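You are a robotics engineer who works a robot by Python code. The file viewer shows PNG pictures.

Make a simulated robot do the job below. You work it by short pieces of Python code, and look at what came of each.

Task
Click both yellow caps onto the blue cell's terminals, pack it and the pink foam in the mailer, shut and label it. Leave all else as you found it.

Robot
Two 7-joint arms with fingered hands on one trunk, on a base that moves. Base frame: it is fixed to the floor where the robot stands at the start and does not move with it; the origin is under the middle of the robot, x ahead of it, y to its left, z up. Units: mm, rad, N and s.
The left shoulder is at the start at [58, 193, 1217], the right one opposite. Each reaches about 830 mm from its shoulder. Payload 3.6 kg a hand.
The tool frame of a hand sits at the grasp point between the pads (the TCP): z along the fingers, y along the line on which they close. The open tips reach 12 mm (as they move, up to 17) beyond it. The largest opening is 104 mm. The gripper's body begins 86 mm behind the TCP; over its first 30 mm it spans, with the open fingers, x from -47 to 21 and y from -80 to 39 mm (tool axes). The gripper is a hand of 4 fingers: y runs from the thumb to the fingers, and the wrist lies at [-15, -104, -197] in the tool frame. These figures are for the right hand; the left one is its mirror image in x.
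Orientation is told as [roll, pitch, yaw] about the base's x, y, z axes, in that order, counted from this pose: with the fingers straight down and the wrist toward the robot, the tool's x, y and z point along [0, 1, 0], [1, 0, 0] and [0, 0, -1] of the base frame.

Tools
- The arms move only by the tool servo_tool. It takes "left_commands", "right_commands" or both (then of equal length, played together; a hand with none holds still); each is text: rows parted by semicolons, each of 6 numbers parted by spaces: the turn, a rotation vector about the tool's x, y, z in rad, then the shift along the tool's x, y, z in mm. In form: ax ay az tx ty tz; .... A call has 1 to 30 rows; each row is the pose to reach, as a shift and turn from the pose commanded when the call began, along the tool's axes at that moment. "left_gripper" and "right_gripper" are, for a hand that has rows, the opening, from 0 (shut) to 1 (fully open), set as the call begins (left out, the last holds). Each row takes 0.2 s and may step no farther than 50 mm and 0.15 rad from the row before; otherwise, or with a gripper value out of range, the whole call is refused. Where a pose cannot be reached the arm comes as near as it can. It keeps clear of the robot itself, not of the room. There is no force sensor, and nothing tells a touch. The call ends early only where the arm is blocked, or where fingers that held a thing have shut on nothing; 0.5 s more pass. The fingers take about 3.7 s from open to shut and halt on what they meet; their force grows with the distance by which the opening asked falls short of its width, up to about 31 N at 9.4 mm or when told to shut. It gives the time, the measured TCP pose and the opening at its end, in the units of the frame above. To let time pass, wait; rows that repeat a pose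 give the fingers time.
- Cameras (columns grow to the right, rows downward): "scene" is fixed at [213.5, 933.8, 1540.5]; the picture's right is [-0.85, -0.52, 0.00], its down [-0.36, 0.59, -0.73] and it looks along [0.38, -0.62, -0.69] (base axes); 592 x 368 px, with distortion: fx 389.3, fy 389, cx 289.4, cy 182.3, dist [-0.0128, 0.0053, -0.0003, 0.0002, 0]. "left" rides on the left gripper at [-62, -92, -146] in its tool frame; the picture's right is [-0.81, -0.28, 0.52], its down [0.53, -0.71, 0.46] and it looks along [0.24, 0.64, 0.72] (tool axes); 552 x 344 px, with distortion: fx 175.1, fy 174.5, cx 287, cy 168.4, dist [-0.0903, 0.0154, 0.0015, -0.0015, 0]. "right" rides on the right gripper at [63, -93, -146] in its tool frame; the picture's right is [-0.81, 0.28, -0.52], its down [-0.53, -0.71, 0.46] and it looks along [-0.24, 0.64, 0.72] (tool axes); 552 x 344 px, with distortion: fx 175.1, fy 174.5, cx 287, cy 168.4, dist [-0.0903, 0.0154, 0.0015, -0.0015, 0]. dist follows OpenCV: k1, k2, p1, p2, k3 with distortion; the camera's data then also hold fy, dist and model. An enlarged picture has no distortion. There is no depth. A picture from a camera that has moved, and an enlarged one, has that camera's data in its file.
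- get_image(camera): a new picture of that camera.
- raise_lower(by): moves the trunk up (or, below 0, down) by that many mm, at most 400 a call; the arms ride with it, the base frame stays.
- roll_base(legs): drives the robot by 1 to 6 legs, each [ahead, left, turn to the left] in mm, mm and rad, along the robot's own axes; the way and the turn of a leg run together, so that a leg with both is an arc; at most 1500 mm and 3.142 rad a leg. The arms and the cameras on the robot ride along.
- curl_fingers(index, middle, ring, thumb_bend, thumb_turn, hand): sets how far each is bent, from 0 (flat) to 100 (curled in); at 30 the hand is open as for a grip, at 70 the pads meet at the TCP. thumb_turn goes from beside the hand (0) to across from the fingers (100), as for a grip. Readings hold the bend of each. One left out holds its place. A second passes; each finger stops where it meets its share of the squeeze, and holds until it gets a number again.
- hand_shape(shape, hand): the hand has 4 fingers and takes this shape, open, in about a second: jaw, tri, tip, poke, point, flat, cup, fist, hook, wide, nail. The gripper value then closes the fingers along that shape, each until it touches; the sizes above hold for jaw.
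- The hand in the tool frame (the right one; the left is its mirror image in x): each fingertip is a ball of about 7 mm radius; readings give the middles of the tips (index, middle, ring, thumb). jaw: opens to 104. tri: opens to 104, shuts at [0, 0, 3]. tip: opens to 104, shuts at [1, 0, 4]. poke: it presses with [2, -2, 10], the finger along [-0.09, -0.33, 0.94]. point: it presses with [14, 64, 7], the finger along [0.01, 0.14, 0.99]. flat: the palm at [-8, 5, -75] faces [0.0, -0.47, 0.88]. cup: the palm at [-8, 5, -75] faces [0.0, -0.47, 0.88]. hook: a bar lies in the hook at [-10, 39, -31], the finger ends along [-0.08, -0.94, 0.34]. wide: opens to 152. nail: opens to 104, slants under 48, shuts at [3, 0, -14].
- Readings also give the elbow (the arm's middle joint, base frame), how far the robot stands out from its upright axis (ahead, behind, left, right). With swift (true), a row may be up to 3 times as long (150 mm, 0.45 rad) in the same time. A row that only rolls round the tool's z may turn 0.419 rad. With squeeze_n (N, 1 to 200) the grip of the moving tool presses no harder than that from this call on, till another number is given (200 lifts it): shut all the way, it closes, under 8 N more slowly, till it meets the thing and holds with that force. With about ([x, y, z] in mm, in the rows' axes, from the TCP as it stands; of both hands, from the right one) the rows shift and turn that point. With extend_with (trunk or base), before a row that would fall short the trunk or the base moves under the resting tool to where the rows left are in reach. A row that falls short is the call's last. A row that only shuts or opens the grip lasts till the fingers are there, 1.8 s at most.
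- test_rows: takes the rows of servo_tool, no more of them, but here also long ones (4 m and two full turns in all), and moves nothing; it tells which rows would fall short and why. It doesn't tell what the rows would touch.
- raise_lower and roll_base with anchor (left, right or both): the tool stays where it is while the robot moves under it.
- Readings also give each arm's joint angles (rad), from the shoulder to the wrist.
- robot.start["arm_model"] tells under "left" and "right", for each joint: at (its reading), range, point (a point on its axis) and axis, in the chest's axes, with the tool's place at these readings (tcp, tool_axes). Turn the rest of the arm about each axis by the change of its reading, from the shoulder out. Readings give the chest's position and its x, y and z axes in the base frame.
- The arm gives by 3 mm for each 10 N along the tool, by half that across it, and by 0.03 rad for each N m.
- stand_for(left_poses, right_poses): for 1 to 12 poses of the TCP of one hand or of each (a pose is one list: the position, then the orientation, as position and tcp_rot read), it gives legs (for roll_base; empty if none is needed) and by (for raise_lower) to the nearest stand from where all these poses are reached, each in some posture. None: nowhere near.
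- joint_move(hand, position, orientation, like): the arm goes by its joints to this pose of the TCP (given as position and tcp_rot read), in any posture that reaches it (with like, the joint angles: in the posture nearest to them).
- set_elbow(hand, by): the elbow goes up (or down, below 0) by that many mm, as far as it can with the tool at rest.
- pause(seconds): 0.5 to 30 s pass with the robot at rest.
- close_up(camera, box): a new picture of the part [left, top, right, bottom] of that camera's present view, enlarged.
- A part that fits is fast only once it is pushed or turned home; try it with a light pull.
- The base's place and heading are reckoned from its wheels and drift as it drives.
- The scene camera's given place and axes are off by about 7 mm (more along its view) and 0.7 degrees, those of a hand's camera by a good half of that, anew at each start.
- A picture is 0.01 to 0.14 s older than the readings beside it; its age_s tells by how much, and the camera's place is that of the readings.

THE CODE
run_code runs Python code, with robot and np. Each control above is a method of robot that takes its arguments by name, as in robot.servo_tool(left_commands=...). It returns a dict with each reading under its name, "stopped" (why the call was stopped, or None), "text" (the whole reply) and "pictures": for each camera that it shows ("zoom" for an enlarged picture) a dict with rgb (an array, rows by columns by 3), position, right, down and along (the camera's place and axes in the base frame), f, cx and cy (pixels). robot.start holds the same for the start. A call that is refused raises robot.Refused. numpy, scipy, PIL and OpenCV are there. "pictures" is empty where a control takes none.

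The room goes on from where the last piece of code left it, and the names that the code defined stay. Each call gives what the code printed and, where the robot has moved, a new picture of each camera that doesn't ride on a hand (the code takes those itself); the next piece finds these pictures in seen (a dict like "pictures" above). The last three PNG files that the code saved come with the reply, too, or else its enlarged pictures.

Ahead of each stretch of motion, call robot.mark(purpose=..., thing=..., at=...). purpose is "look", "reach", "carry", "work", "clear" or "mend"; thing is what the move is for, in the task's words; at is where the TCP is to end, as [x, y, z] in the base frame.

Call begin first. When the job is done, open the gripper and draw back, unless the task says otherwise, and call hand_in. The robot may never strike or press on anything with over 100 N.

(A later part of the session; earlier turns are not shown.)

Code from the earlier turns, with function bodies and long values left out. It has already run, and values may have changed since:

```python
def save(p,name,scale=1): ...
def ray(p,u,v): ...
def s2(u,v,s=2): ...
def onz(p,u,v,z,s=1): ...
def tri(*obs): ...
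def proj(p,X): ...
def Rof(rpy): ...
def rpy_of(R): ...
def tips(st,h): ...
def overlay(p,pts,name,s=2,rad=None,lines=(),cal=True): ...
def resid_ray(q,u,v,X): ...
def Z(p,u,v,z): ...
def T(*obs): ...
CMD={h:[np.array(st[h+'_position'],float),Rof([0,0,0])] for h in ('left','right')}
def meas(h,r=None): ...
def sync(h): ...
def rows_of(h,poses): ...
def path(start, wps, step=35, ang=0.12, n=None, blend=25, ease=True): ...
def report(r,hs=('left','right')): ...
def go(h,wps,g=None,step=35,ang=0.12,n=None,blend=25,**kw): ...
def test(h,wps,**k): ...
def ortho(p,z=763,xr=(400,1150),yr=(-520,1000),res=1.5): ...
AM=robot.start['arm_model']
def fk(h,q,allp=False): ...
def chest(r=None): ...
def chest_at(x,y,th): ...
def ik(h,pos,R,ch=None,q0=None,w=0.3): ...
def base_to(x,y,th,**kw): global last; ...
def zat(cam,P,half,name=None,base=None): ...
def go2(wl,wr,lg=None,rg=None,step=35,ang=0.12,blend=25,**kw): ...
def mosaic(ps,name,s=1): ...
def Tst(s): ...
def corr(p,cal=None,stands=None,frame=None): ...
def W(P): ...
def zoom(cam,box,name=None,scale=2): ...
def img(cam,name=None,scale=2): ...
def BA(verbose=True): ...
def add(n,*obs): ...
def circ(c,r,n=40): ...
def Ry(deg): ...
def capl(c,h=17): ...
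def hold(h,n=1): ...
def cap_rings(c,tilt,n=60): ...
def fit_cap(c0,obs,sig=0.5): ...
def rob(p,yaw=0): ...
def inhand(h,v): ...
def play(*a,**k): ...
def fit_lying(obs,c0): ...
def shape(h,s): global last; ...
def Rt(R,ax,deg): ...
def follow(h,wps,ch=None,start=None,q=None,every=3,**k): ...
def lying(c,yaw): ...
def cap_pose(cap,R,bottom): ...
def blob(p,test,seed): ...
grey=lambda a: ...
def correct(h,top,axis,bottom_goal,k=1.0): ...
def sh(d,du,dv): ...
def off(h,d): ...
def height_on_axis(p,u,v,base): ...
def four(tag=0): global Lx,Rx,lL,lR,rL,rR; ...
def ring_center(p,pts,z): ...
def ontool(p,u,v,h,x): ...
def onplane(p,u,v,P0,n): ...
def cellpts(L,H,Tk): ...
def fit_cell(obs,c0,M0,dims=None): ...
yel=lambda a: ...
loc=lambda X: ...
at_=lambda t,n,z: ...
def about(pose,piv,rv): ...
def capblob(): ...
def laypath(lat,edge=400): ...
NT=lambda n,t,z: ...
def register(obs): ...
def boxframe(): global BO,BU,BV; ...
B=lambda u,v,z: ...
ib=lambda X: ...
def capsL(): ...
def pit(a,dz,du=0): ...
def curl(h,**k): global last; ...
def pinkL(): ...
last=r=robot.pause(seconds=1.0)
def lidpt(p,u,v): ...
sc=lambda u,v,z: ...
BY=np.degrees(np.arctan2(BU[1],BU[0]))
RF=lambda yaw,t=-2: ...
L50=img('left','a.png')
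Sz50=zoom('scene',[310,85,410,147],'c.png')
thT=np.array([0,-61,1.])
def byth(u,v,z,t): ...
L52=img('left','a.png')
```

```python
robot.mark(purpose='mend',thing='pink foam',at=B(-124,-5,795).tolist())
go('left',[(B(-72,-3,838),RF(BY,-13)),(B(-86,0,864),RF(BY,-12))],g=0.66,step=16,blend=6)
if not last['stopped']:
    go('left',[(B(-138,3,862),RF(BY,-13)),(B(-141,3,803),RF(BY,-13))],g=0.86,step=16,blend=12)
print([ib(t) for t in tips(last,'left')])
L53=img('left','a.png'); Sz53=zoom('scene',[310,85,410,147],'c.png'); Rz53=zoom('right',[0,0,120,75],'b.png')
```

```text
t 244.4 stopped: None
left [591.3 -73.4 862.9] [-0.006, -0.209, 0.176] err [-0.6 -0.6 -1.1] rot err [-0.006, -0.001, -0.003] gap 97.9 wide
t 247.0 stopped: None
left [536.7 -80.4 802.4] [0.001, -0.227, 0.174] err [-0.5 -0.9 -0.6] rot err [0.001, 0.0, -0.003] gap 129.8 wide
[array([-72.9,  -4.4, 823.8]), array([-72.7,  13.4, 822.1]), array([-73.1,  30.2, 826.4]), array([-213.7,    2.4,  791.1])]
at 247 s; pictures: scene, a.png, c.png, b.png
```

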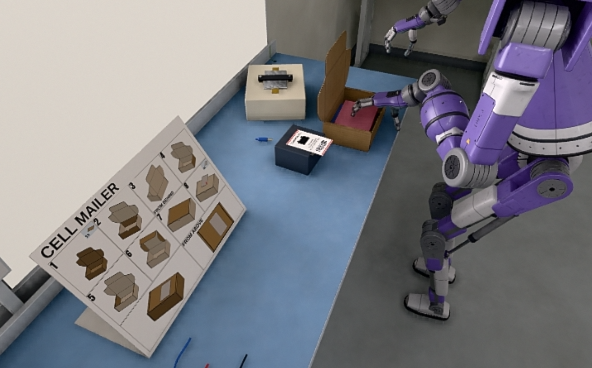

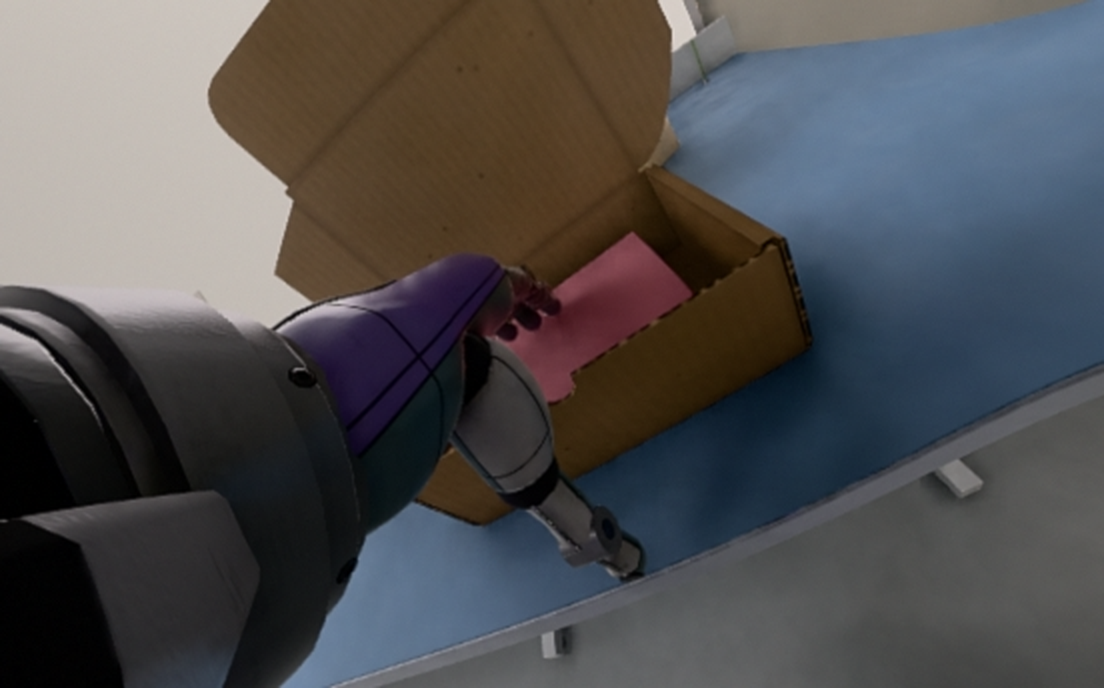

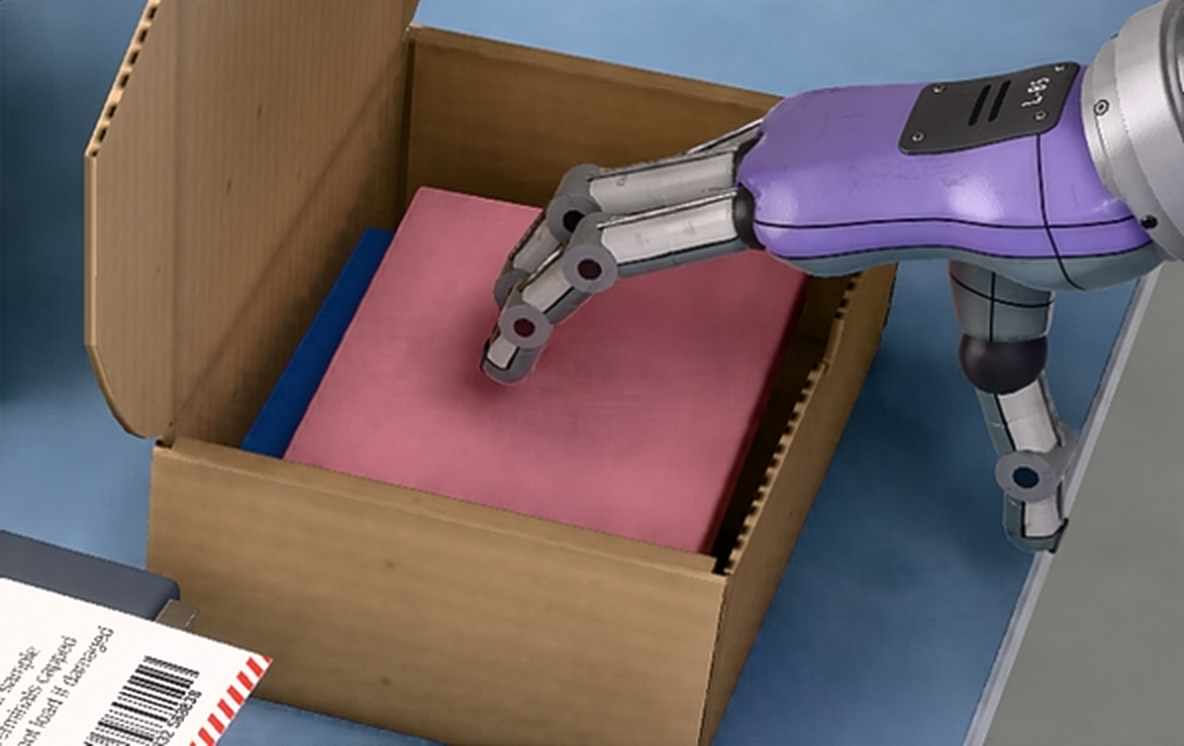

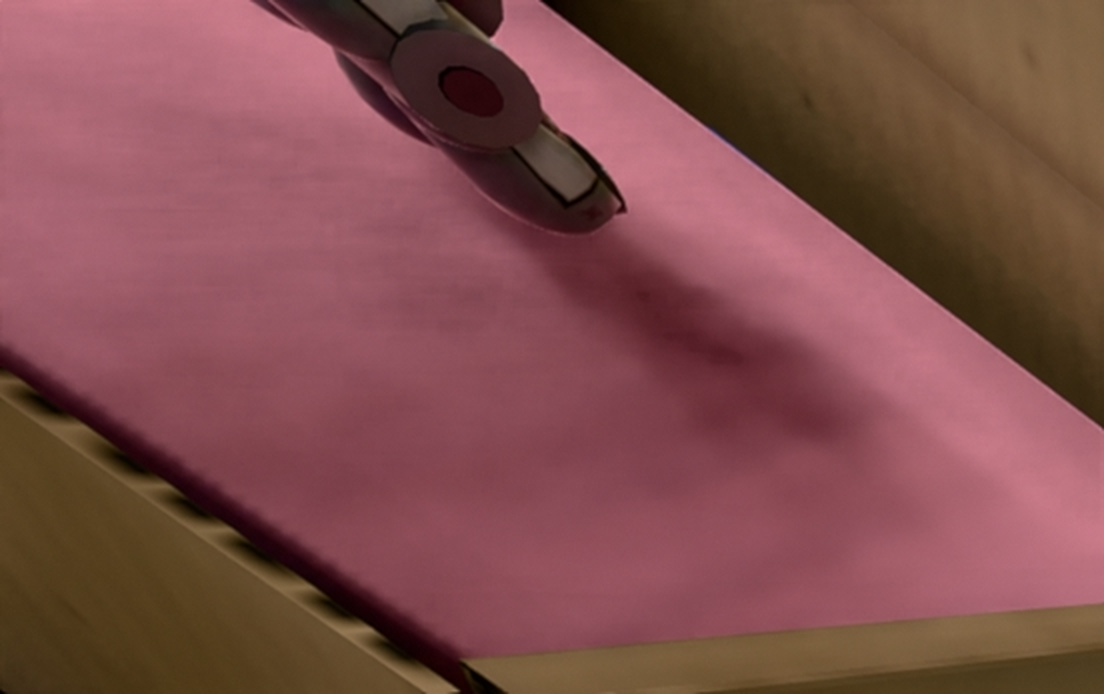

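```python
go('left',[(B(-145,3,793),RF(BY,-14))],g=0.94,n=3)
tp=[ib(t) for t in tips(last,'left')]; print(tp)
dz=810.6-min(t[2] for t in tp[:3]); print(dz, tp[3][2]+dz)
assert tp[3][2]+dz>774 and -14<dz<0
p1=off('left',[0,0,dz])
ps=path(CMD['left'],[p1],step=3.5)
ps+=path(ps[-1],[(p1[0]+13*BU-8*BV,RF(BY-1.5,-14))],step=4)
play(left=ps)
print([ib(t) for t in tips(last,'left')])
Sz54=zoom('scene',[310,85,410,147],'c.png'); Rz54=zoom('right',[0,0,120,75],'b.png')
```

```text
t 248.1 stopped: None
left [532.8 -80.9 792.6] [-0.001, -0.245, 0.176] err [-0.5 -0.7 -0.4] rot err [-0.001, -0.001, -0.002] gap 142.0 wide
[array([-72.2,  -4. , 821.2]), array([-72. ,  13.4, 819.9]), array([-72.1,  31.3, 823.8]), array([-224.9,    2.7,  783.7])]
-9.348815318161087 774.348332880329
t 250.4 stopped: None
left [546.6 -87.  783.6] [0.003, -0.247, 0.154] err [-0.9 -1.2 -0.1] rot err [0.003, -0.002, 0.003] gap 142.1 wide
[array([-59.9, -14.1, 812.3]), array([-59.2,   4. , 812.6]), array([-59.1,  21.2, 815.1]), array([-212.4,   -4.1,  774.5])]
at 250 s; pictures: scene, c.png, b.png
```

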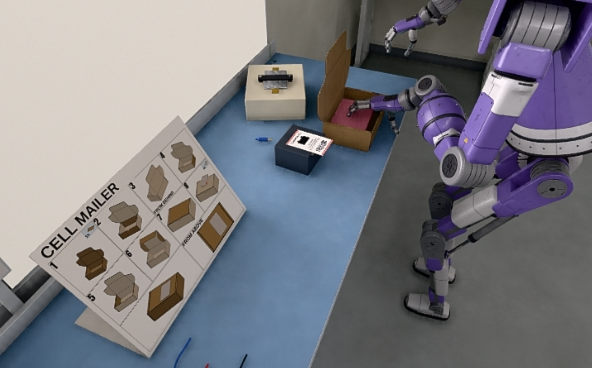

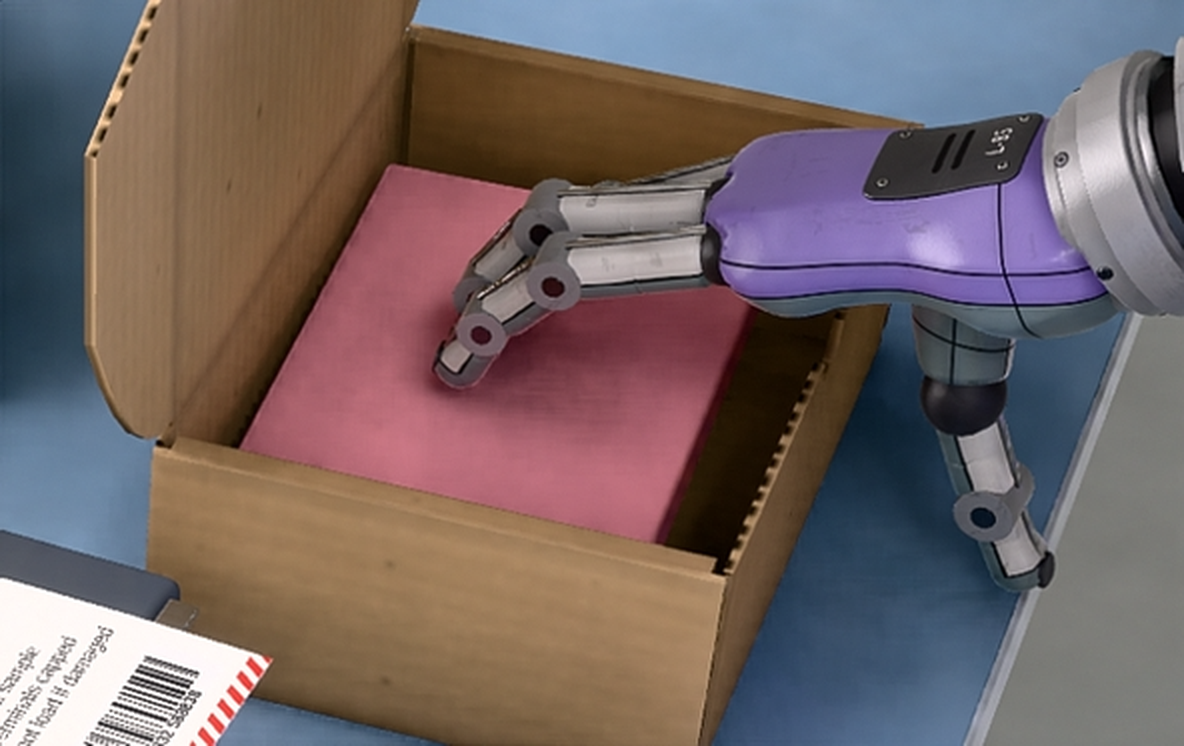

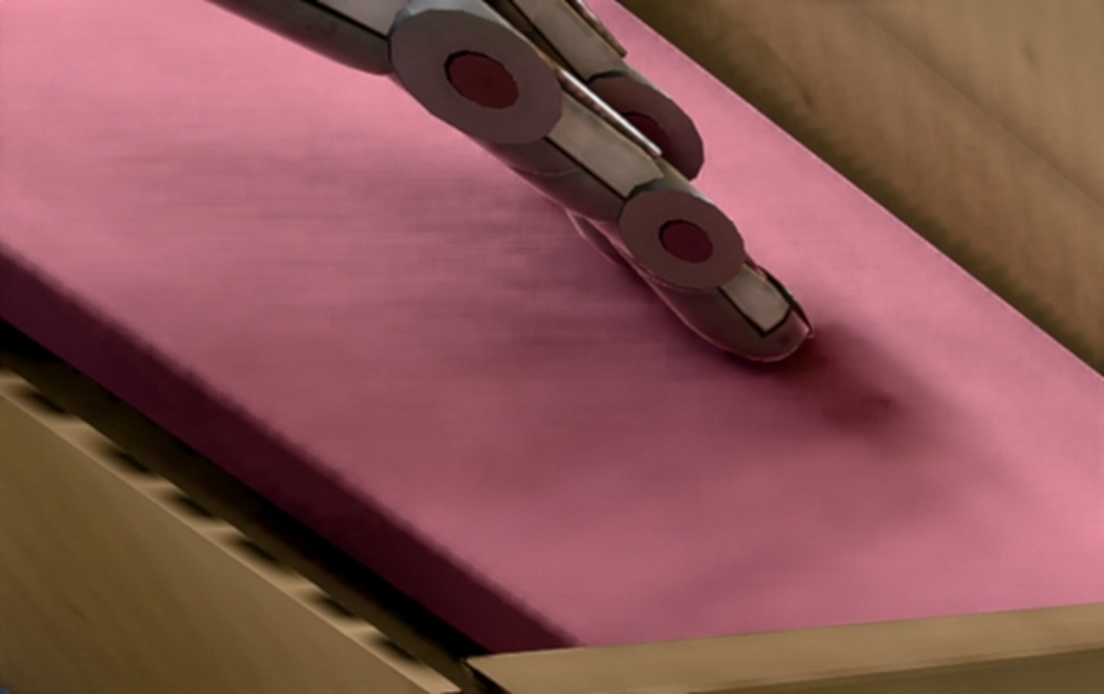

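```python
for uv in [(388,164),(243,448),(655,541),(725,380)]: print('foam',ib(Z(Sz54,*uv,805)))
L54=img('left','a.png')
print(last['text'])
Sh=zoom('scene',[125,215,190,280],'b.png')
```

```text
foam [ -5.1 -85.4 805. ]
foam [ -9.7  65.3 805. ]
foam [-123.4   65.9  805. ]
foam [-122.8  -13.1  805. ]
clock: 250.4
left_position: [546.6, -87.0, 783.6]
left_tcp_rot: [0.003, -0.247, 0.154]
left_finger_gap: 142.1
left_shape: wide
left_bend: [18.0, 19.0, 16.0, 0.0, 100.0]
left_fingertips: [[-6.3, 78.1, -9.9], [11.8, 78.5, -10.1], [29.0, 78.8, -12.5], [0.1, -79.1, -10.6]]
left_joint angles: [0.461, 0.325, -1.059, 2.054, -0.592, -1.372, 1.107]
left_elbow: [226.4, 137.0, 915.6]
right_position: [614.5, -439.6, 871.2]
right_tcp_rot: [0.0, -0.108, 0.306]
right_finger_gap: 49.7
right_shape: wide
right_bend: [51.0, 51.0, 51.0, 50.0, 100.0]
right_fingertips: [[5.3, 32.5, 4.0], [-10.9, 32.0, 4.4], [-27.8, 32.5, -0.3], [0.4, -34.1, 3.0]]
right_joint angles: [0.459, 1.761, -0.827, 2.192, 0.056, -0.38, 1.545]
right_elbow: [340.1, -626.6, 1257.0]
left joints allow a turn about the tool's z of: [5.411, -0.698]
trunk travel left (down, up): [-447.0, 89.0]
robot x, y, heading: [182.4, -144.5, 0.162]
stands out: [452.0, 260.0, 335.0, 571.0]
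chest position: [223.7, -135.6, 1226.1]
chest axes: [[0.9048, 0.1475, -0.3995], [-0.1609, 0.987, 0.0], [0.3943, 0.0643, 0.9167]]
at 250 s; pictures: a.png, b.png
```

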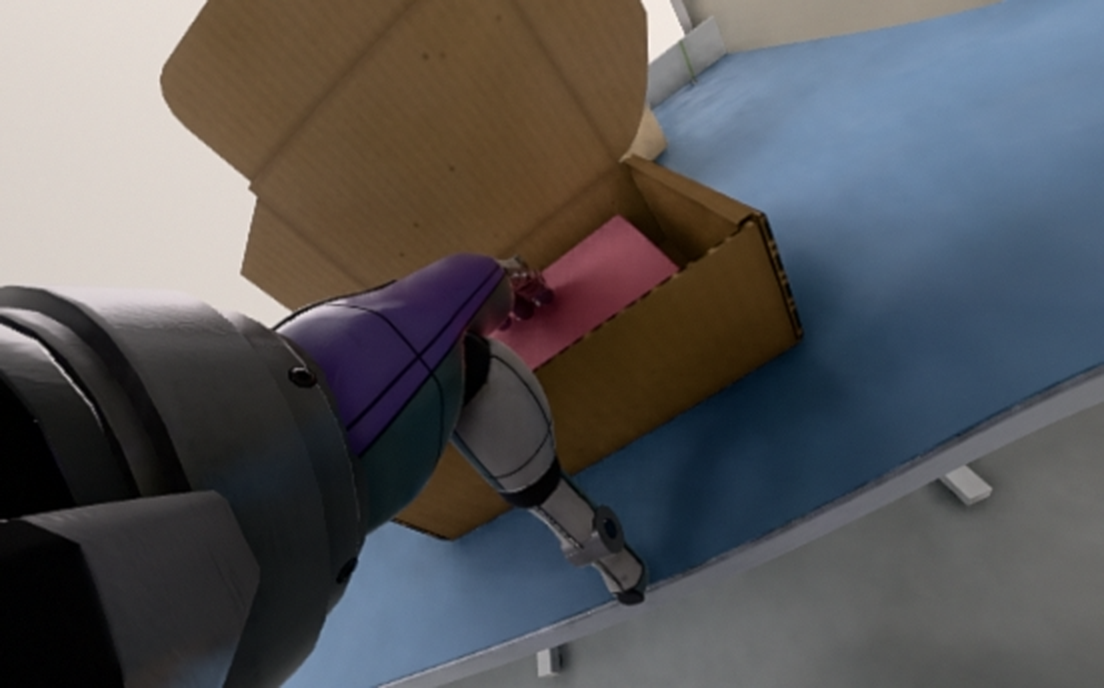

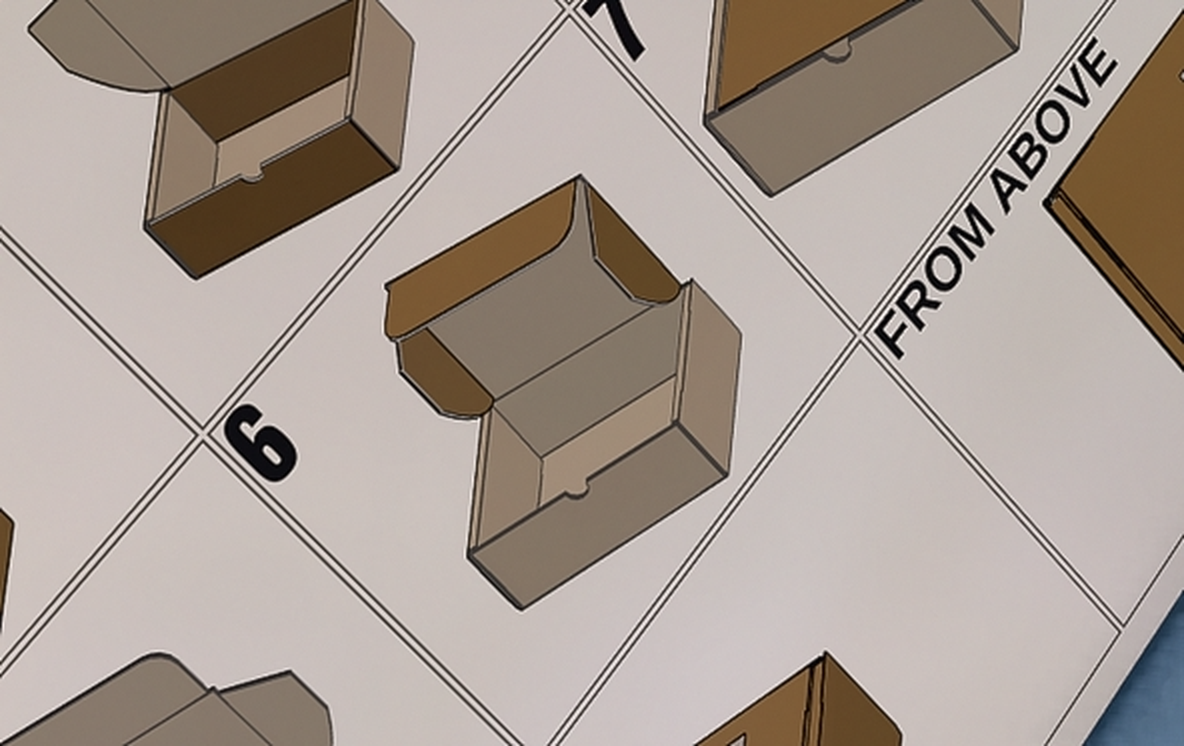

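```python
HU,HZ,LL=-1.5,834.,145.
def lidpt(th,s,n=0,v=0):
    # s along lid from hinge, n outwards (outer face normal)
    t=np.radians(th); return B(HU-s*np.cos(t)+n*np.sin(t),v,HZ+s*np.sin(t)+n*np.cos(t))
def flappt(th,ph,r,n=0,v=0):
    t=np.radians(th-ph); return lidpt(th,LL,0,v)+BU*(-r*np.cos(t)+n*np.sin(t))+np.array([0,0,r*np.sin(t)+n*np.cos(t)])
def wingpt(th,al,s,d,n,sg):
    a=np.radians(al); return lidpt(th,s,-d*np.sin(a)+n*np.cos(a),sg*(102.5+d*np.cos(a)+n*np.sin(a)))
X,e=T((L54,243,273),(Sz54,88,154)); print('wing corner',ib(X),e, ib(wingpt(93.4,0,116,62,0,1)))
X,e=T((L52,154,135),(L53,209,95),(L54,161,80)); print('flap',ib(X),e,ib(flappt(93.4,0,60)))
V0=20
wpsA=[(B(-133,-2,860),RF(BY,-14)),(B(-95,15,1040),RF(BY,-20)),(B(-15,V0,1062),RF(BY,-25)),(flappt(93.4,0,50,0,V0),RF(BY,-25))]
wpsB=[(flappt(th,ph,50,0,V0),RF(BY,-p)) for th,ph,p in [(104,52,37),(108,70,50),(112,87,62)]]
print([ib(w[0]) for w in wpsA+wpsB])
fT=np.array([0,27,4.])
wpsC=[(flappt(112,ph,50,8.5,V0)-RF(BY,-62)@fT,RF(BY,-62)) for ph in (100,115,130)]
test('left',wpsA+wpsB+wpsC); q,w=follow('left',wpsA+wpsB+wpsC)
print([ib(w[0]) for w in wpsC], ib(wpsC[-1][0]+wpsC[-1][1]@np.array([15,-104,-197])))
```

```text
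wing corner [  5.7 163.7 949.7] [0.3, 0.3] [  5.4 164.5 949.8]
flap [   8.5   84.4 1041.2] [1.1, 2.3, 1.1] [  10.7    0.  1038.6]
[array([-133.,   -2.,  860.]), array([ -95.,   15., 1040.]), array([ -15.,   20., 1062.]), array([  10.1,   20. , 1028.7]), array([   2.8,   20. , 1014.1]), array([   3.9,   20. , 1002.7]), array([  7.5,  20. , 989.6])]
every row is in reach
left fingertips at the last pose, as now bent (base frame): [[687.0, -41.0, 1012.0], [685.0, -25.0, 1013.0], [679.0, -8.0, 1014.0], [614.0, -49.0, 874.0]]
0 [547.2 -85.2 800.2] [0.47, 0.32, -1.05, 2.11, -0.57, -1.42, 1.07] 0.0 elbow [230.3 137.  915.6] wrist [397.6 -93.7 966.4]
3 [553.4 -78.  898.8] [0.56, 0.25, -1.0, 2.35, -0.52, -1.7, 0.87] 0.0 elbow [264.1 119.4 915.6] wrist [ 400.4  -90.2 1061.6]
6 [572.  -65.3 995.9] [0.76, 0.12, -0.91, 2.48, -0.45, -1.96, 0.68] 0.0 elbow [330.5  92.4 930.6] wrist [ 410.1  -79.1 1149.8]
9 [ 631.3  -47.1 1054.4] [0.9, 0.03, -0.71, 2.39, -0.37, -1.91, 0.52] 0.0 elbow [376.3  73.6 952.5] wrist [ 457.5  -63.1 1194.4]
12 [ 679.5  -36.7 1021.7] [0.81, 0.13, -0.72, 2.25, -0.41, -1.57, 0.63] 0.0 elbow [348.2 101.8 940. ] wrist [ 489.2  -55.6 1137.9]
15 [ 677.2  -37.1 1002.1] [0.64, 0.28, -0.86, 2.2, -0.84, -1.17, 0.96] 0.0 elbow [286.5 135.7 924.3] wrist [ 459.5  -61.  1047.7]
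18 [661.4 -40.  955.4] [0.53, 0.36, -0.96, 2.02, -1.32, -1.04, 1.41] 0.0 elbow [249.4 151.4 921.7] wrist [439.  -64.6 955.8]
19 [659.6 -40.3 939.1] [0.52, 0.36, -0.98, 1.98, -1.36, -1.04, 1.48] 0.0 elbow [246.  151.6 921.3] wrist [437.3 -64.9 939.6]
[array([-10.5,  20. , 965.2]), array([-13.8,  20. , 952.4]), array([-13.6,  20. , 939.1])] [-236.3   35.   939.8]
at 250 s; pictures: scene
```

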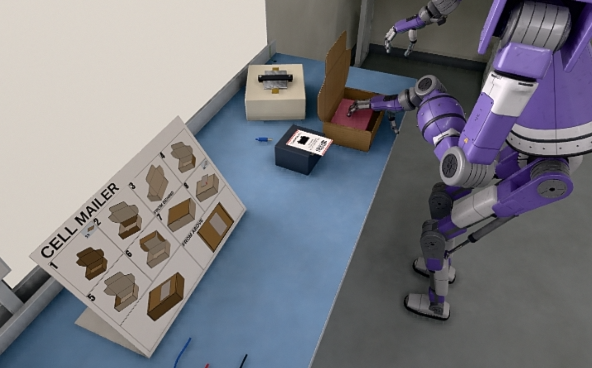

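```python
robot.mark(purpose='reach',thing="mailer's front flap",at=wpsA[-1][0].tolist())
wpsA[1]=(B(-85,15,1035),RF(BY,-20))
go('left',wpsA,g=0.26,n=14)
print([ib(t) for t in tips(last,'left')])
L55=img('left','a.png'); Sz55=zoom('scene',[270,10,470,160],'c.png')
```

```text
t 253.7 stopped: None
left [ 682.4  -36.7 1027.7] [-0.005, -0.435, 0.179] err [-0.5 -0.6 -1. ] rot err [-0.005, 0.001, -0.001] gap 39.9 wide
[array([  36. ,   13.1, 1036. ]), array([  35.3,   30. , 1034.4]), array([  34.6,   48.1, 1039.8]), array([ -15. ,   19.6, 1013.2])]
at 254 s; pictures: scene, a.png, c.png
```

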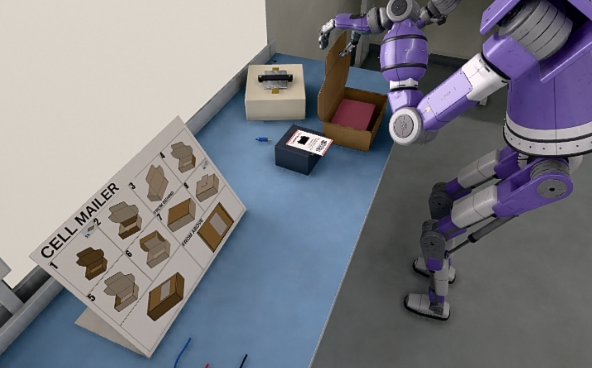

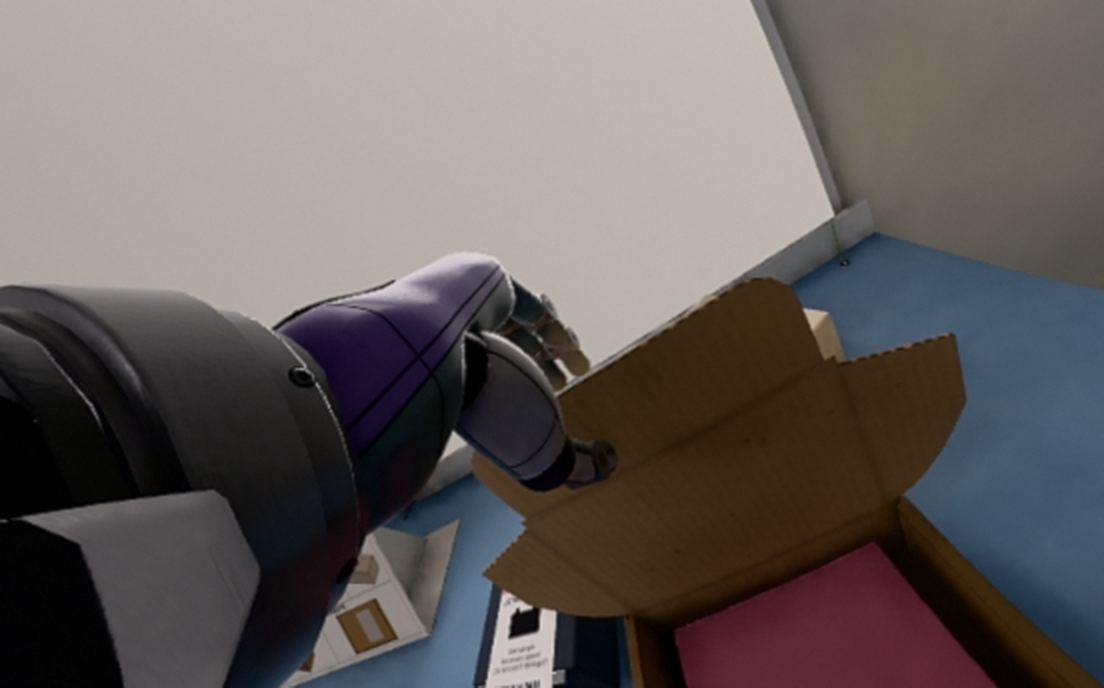

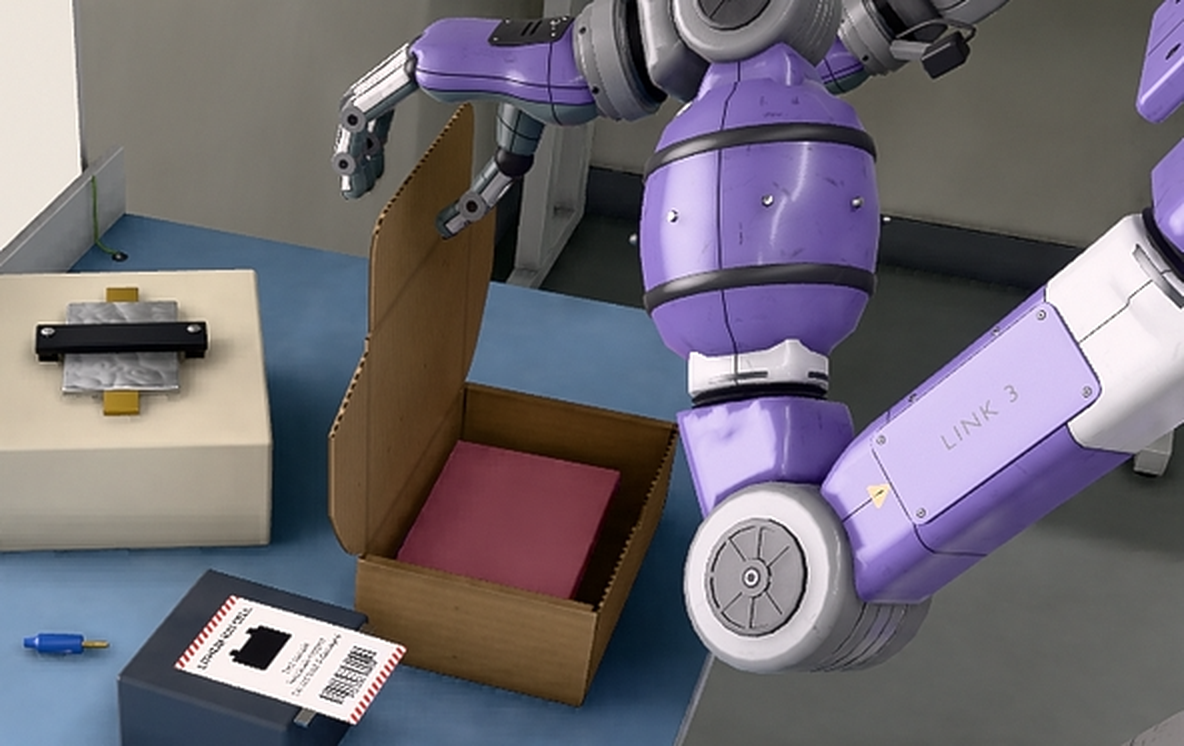

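```python
robot.mark(purpose='work',thing="mailer's front flap",at=wpsB[-1][0].tolist())
play(left=hold('left',1),lg=0.0,squeeze_n=14)
print([ib(t) for t in tips(last,'left')])
go('left',[(flappt(104,50,49,0,V0),RF(BY,-40))],step=6,ang=0.08)
print([ib(t) for t in tips(last,'left')])
Sz56=zoom('scene',[270,10,470,160],'c.png'); R56=img('right','b.png')
```

```text
t 256.2 stopped: None
left [ 681.4  -36.1 1027.2] [-0.003, -0.434, 0.177] err [-1.5  0.  -1.5] rot err [-0.003, 0.002, -0.002] gap 2.3 wide
[array([  14.3,   14.5, 1026.1]), array([  14. ,   31.3, 1026.8]), array([  14.7,   48.3, 1029.4]), array([  -0.5,   20.3, 1021.1])]
t 257.5 stopped: None
left [ 675.3  -37.5 1022.7] [0.0, -0.7, 0.174] err [-2.4 -0.4  8.4] rot err [0.0, -0.002, -0.004] gap 3.0 wide
[array([  10.4,   14.5, 1024.1]), array([  10.5,   31.1, 1024.1]), array([   9.9,   47.3, 1026.5]), array([  -2. ,   20.5, 1016.8])]
at 258 s; pictures: scene, c.png, b.png
```

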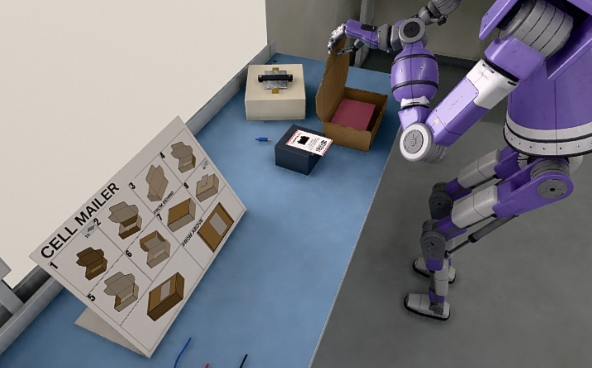

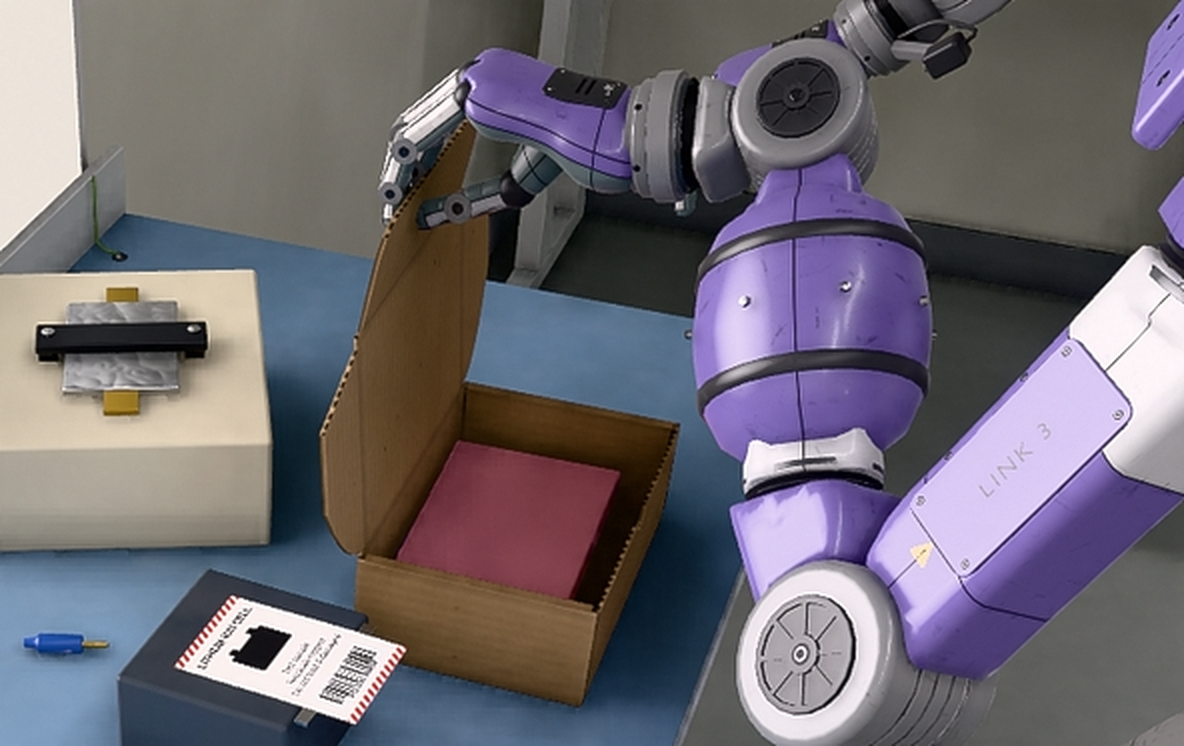

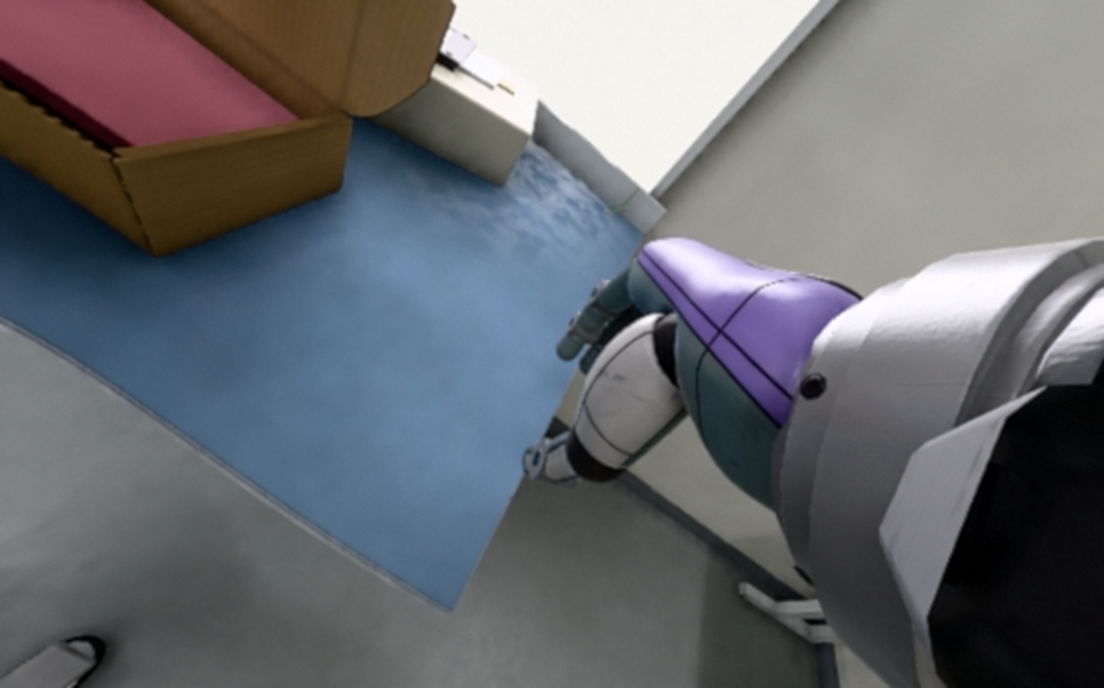

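```python
Sz57=zoom('scene',[300,25,380,125],'a.png'); L57=img('left','b.png'); print(last['text'])
```

```text
clock: 257.5
left_position: [675.3, -37.5, 1022.7]
left_tcp_rot: [0.0, -0.7, 0.174]
left_finger_gap: 3.0
left_shape: wide
left_bend: [70.0, 70.0, 69.0, 68.0, 100.0]
left_fingertips: [[-5.5, 7.1, 4.1], [11.1, 7.1, 4.2], [27.3, 8.1, 1.9], [0.5, -7.1, 1.7]]
left_joint angles: [0.799, 0.257, -0.846, 2.278, -0.555, -1.443, 0.81]
left_elbow: [333.4, 135.8, 938.4]
right_position: [613.6, -439.7, 871.5]
right_tcp_rot: [0.0, -0.108, 0.306]
right_finger_gap: 49.7
right_shape: wide
right_bend: [51.0, 51.0, 51.0, 50.0, 100.0]
right_fingertips: [[5.3, 32.5, 4.0], [-10.9, 32.0, 4.4], [-27.8, 32.5, -0.3], [0.4, -34.1, 3.0]]
right_joint angles: [0.459, 1.761, -0.829, 2.192, 0.056, -0.38, 1.545]
right_elbow: [340.3, -626.5, 1255.7]
left joints allow a turn about the tool's z of: [5.585, -1.222]
trunk travel left (down, up): [-447.0, 89.0]
robot x, y, heading: [182.4, -144.5, 0.162]
stands out: [524.0, 260.0, 325.0, 571.0]
chest position: [222.1, -134.7, 1225.5]
chest axes: [[0.9051, 0.1475, -0.3989], [-0.1609, 0.987, -0.0001], [0.3937, 0.0642, 0.917]]
at 258 s; pictures: a.png, b.png
```

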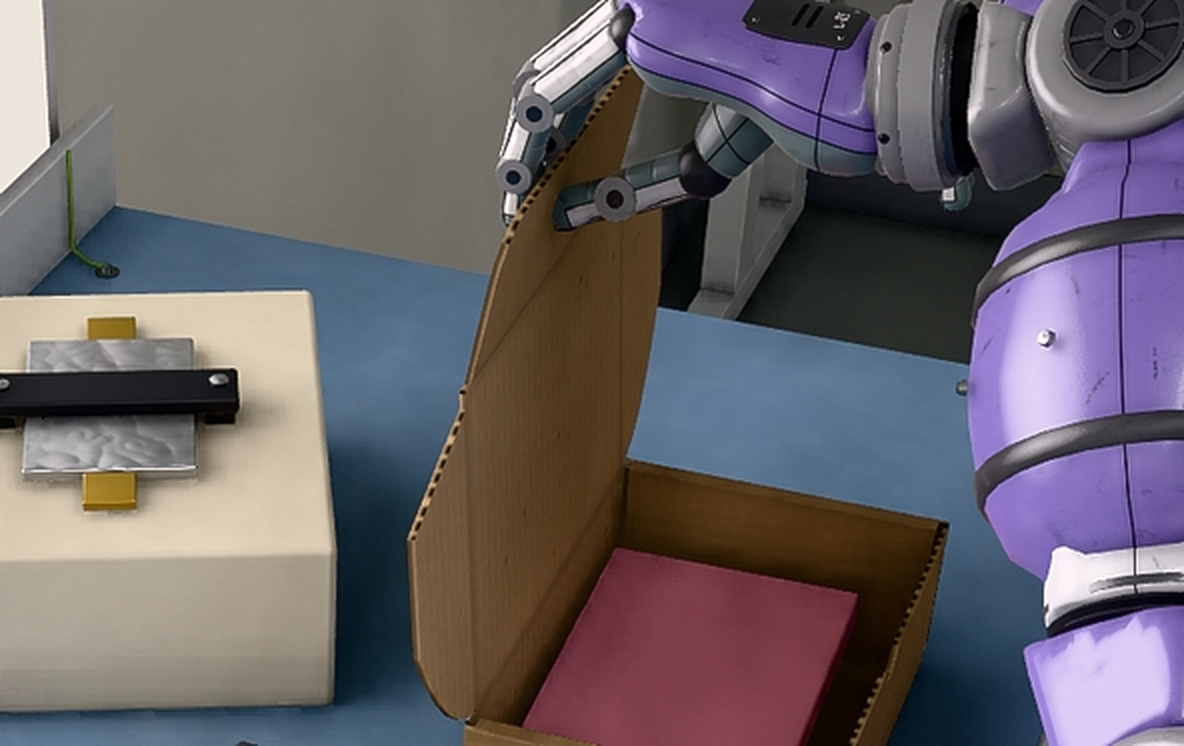

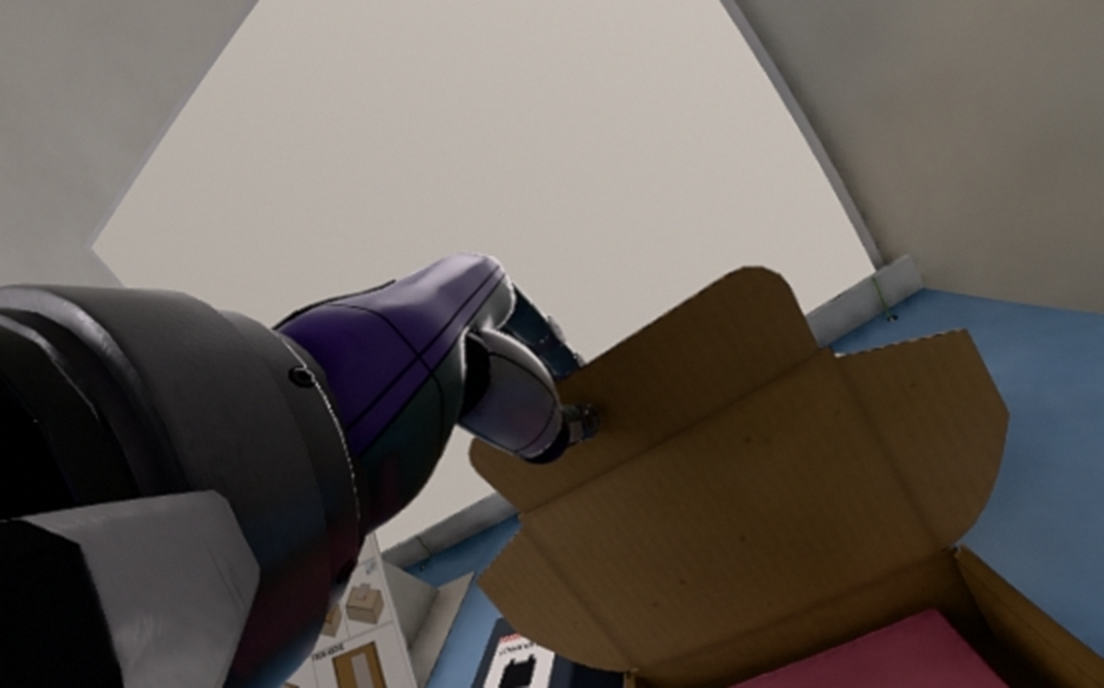

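```python
WO=[(0,3),(11,4),(22,11),(32,19),(46,37),(62,63),(62,116),(0,138)]
def dens(pl,k=6): return [a+(b-a)*t for a,b in zip(pl[:-1],pl[1:]) for t in np.linspace(0,1,k)]
def lidlines(th,ph,aL,aR):
    ls=[[lidpt(th,0,0,102.5),lidpt(th,LL,0,102.5),lidpt(th,LL,0,-102.5),lidpt(th,0,0,-102.5)]]
    ls.append([flappt(th,ph,r,0,v) for r,v in [(0,98),(45,96),(58,90),(66,74),(66,-74),(58,-90),(45,-96),(0,-98)]])
    for al,sg in ((aL,1),(aR,-1)): ls.append([wingpt(th,al,s,d,0,sg) for d,s in WO])
    return [dens(l) for l in ls]
def px(p,P): return (proj(corr(p),P)+.5)*2-.5
def fit1(fn,p,uv,lo,hi):
    xs=np.linspace(lo,hi,int((hi-lo)*5)+1); ds=[np.linalg.norm(px(p,fn(x))-uv,axis=1).min() for x in xs]; i=int(np.argmin(ds)); return round(float(xs[i]),1),round(float(ds[i]),1)
th,e=fit1(lambda t:wingpt(t,0,116,62,0,1),Sz57,(411,542),80,130); print(th,e,fit1(lambda t:wingpt(t,0,116,62,0,-1),L57,(964,329),80,130))
edge=lambda th,ph:[flappt(th,ph,66,0,v) for v in np.linspace(-74,74,149)]
print(fit1(lambda f:edge(th,f),Sz57,(570,146),0,70),fit1(lambda f:edge(th,f),L57,(650,328),0,70))
overlay(L57,[],'a.png',lines=lidlines(th,24,0,0)); overlay(Sz57,[],'b.png',lines=lidlines(th,24,0,0))
```

```text
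95.8 2.4 (94.8, 0.7)
(17.4, 0.6) (21.8, 0.9)
at 258 s; pictures: a.png, b.png
```

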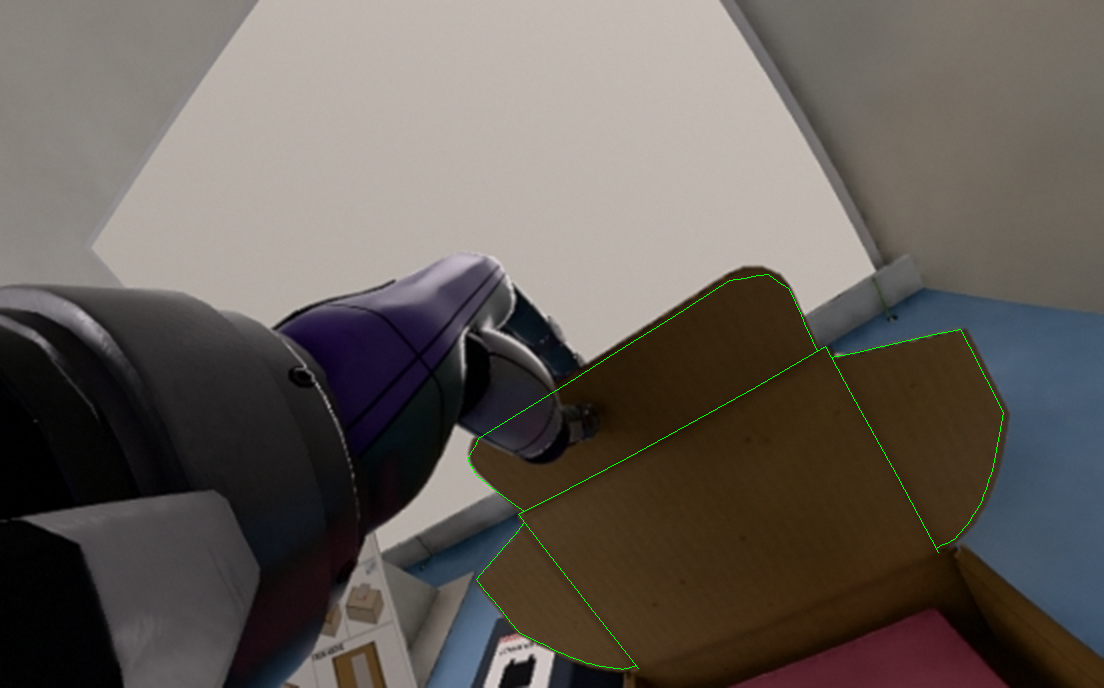

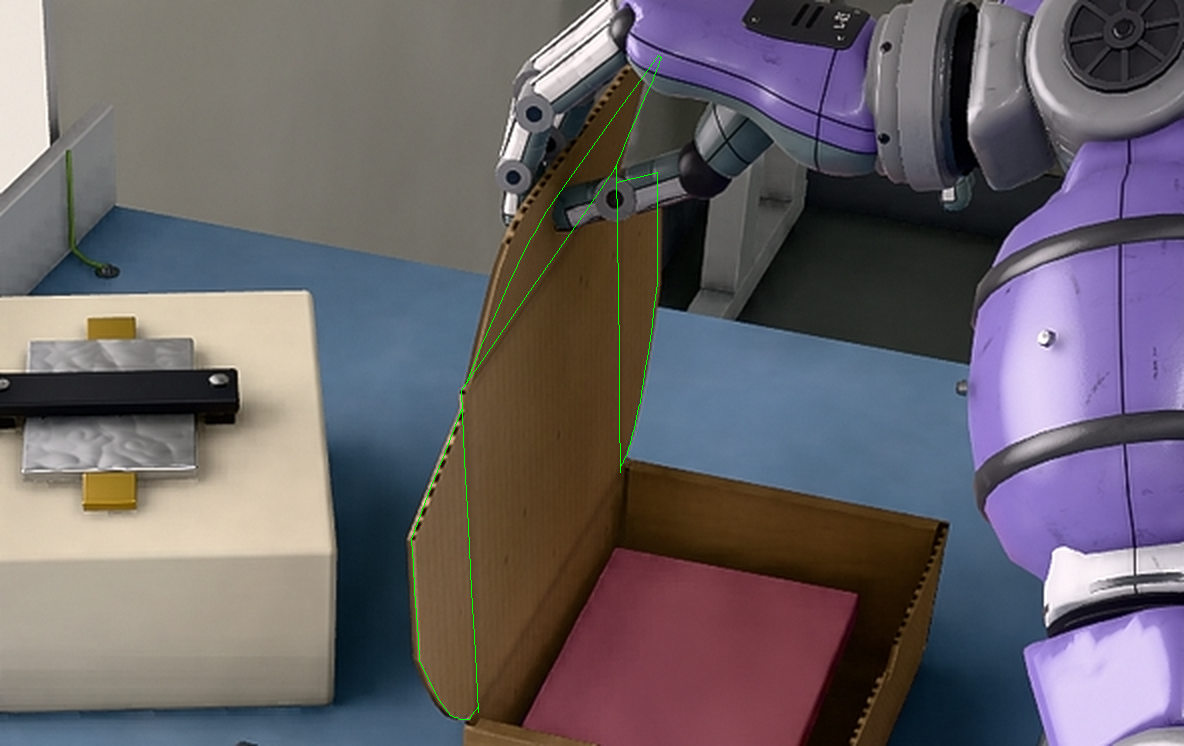

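```python
pin=np.array([0,0,3.]); X=ib(inhand('left',pin)); C=ib(lidpt(95.3,LL)); r0=np.hypot(X[0]-C[0],X[2]-C[2]); print(X,C,r0,np.degrees(np.arctan2(C[0]-X[0],X[2]-C[2])))
def fp(th,ph,p,r): R=RF(BY,-p); return (flappt(th,ph,r,0,V0)-R@pin,R)
ps=[fp(94,ph,p,r0) for ph,p in zip(np.linspace(22,116,14),np.linspace(41,80,14))]
r=robot.test_rows(left_commands=rows_of('left',ps)); print(r['text'])
q=None
for P,R in ps[::3]+[ps[-1]]:
    q,e,pts=ik('left',P,R,q0=q); print(ib(P),q.round(2).tolist(),round(e,1),ib(pts[3]),ib(pts[5]))
print(AM['left']['range'])
if r['text'].startswith('every row'):
    robot.mark(purpose='work',thing="mailer's front flap",at=ps[-1][0].tolist())
    play(left=ps)
    print([ib(t) for t in tips(last,'left')])
    Sz58=zoom('scene',[300,45,420,155],'a.png'); L58=img('left','b.png')
```

```text
[   4.3   20.  1020.4] [ 11.9   0.  978.4] 42.71126618424862 10.28185470802203
every row is in reach
left fingertips at the last pose, as now bent (base frame): [[645.0, -48.0, 969.0], [642.0, -32.0, 969.0], [636.0, -16.0, 970.0], [640.0, -44.0, 955.0]]
[  -6.6   20.  1021.5] [0.78, 0.26, -0.87, 2.3, -0.6, -1.45, 0.82] 0.0 [-310.7  253.1  937.4] [-214.8   35.  1101.9]
[ -21.    20.  1013.4] [0.69, 0.33, -0.96, 2.29, -0.85, -1.31, 0.98] 0.0 [-338.9  274.1  931. ] [-239.2   35.  1060.3]
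[ -31.5   20.  1000.6] [0.63, 0.4, -1.05, 2.22, -1.12, -1.21, 1.2] 0.0 [-358.5  292.2  930.2] [-254.3   35.  1012.8]
[-36.6  20.  984.9] [0.62, 0.43, -1.13, 2.09, -1.4, -1.2, 1.46] 0.0 [-364.1  303.   932.5] [-258.6   35.   962. ]
[-35.6  20.  968.4] [0.65, 0.44, -1.2, 1.91, -1.63, -1.25, 1.7] 0.0 [-357.9  303.2  934.3] [-251.3   35.   911.1]
[-33.9  20.  963.2] [0.66, 0.43, -1.22, 1.84, -1.7, -1.28, 1.78] 0.0 [-354.5  300.6  934.3] [-246.4   35.   894.6]
[[-1.15192, 2.96706], [-0.40143, 2.56563], [-2.56563, 2.56563], [0.03491, 2.51327], [-2.86234, 2.86234], [-2.00713, 2.00713], [-3.00197, 3.00197]]
t 260.8 stopped: None
left [638.6 -45.2 967.9] [-0.007, -1.412, 0.191] err [-1.  -1.3  4.7] rot err [0.002, -0.016, 0.006] gap 2.2 wide
[array([-31.6,  12.8, 972.4]), array([-31.2,  30.9, 973.4]), array([-35.5,  46.2, 972.9]), array([-34.4,  18.8, 959.1])]
at 261 s; pictures: scene, a.png, b.png
```

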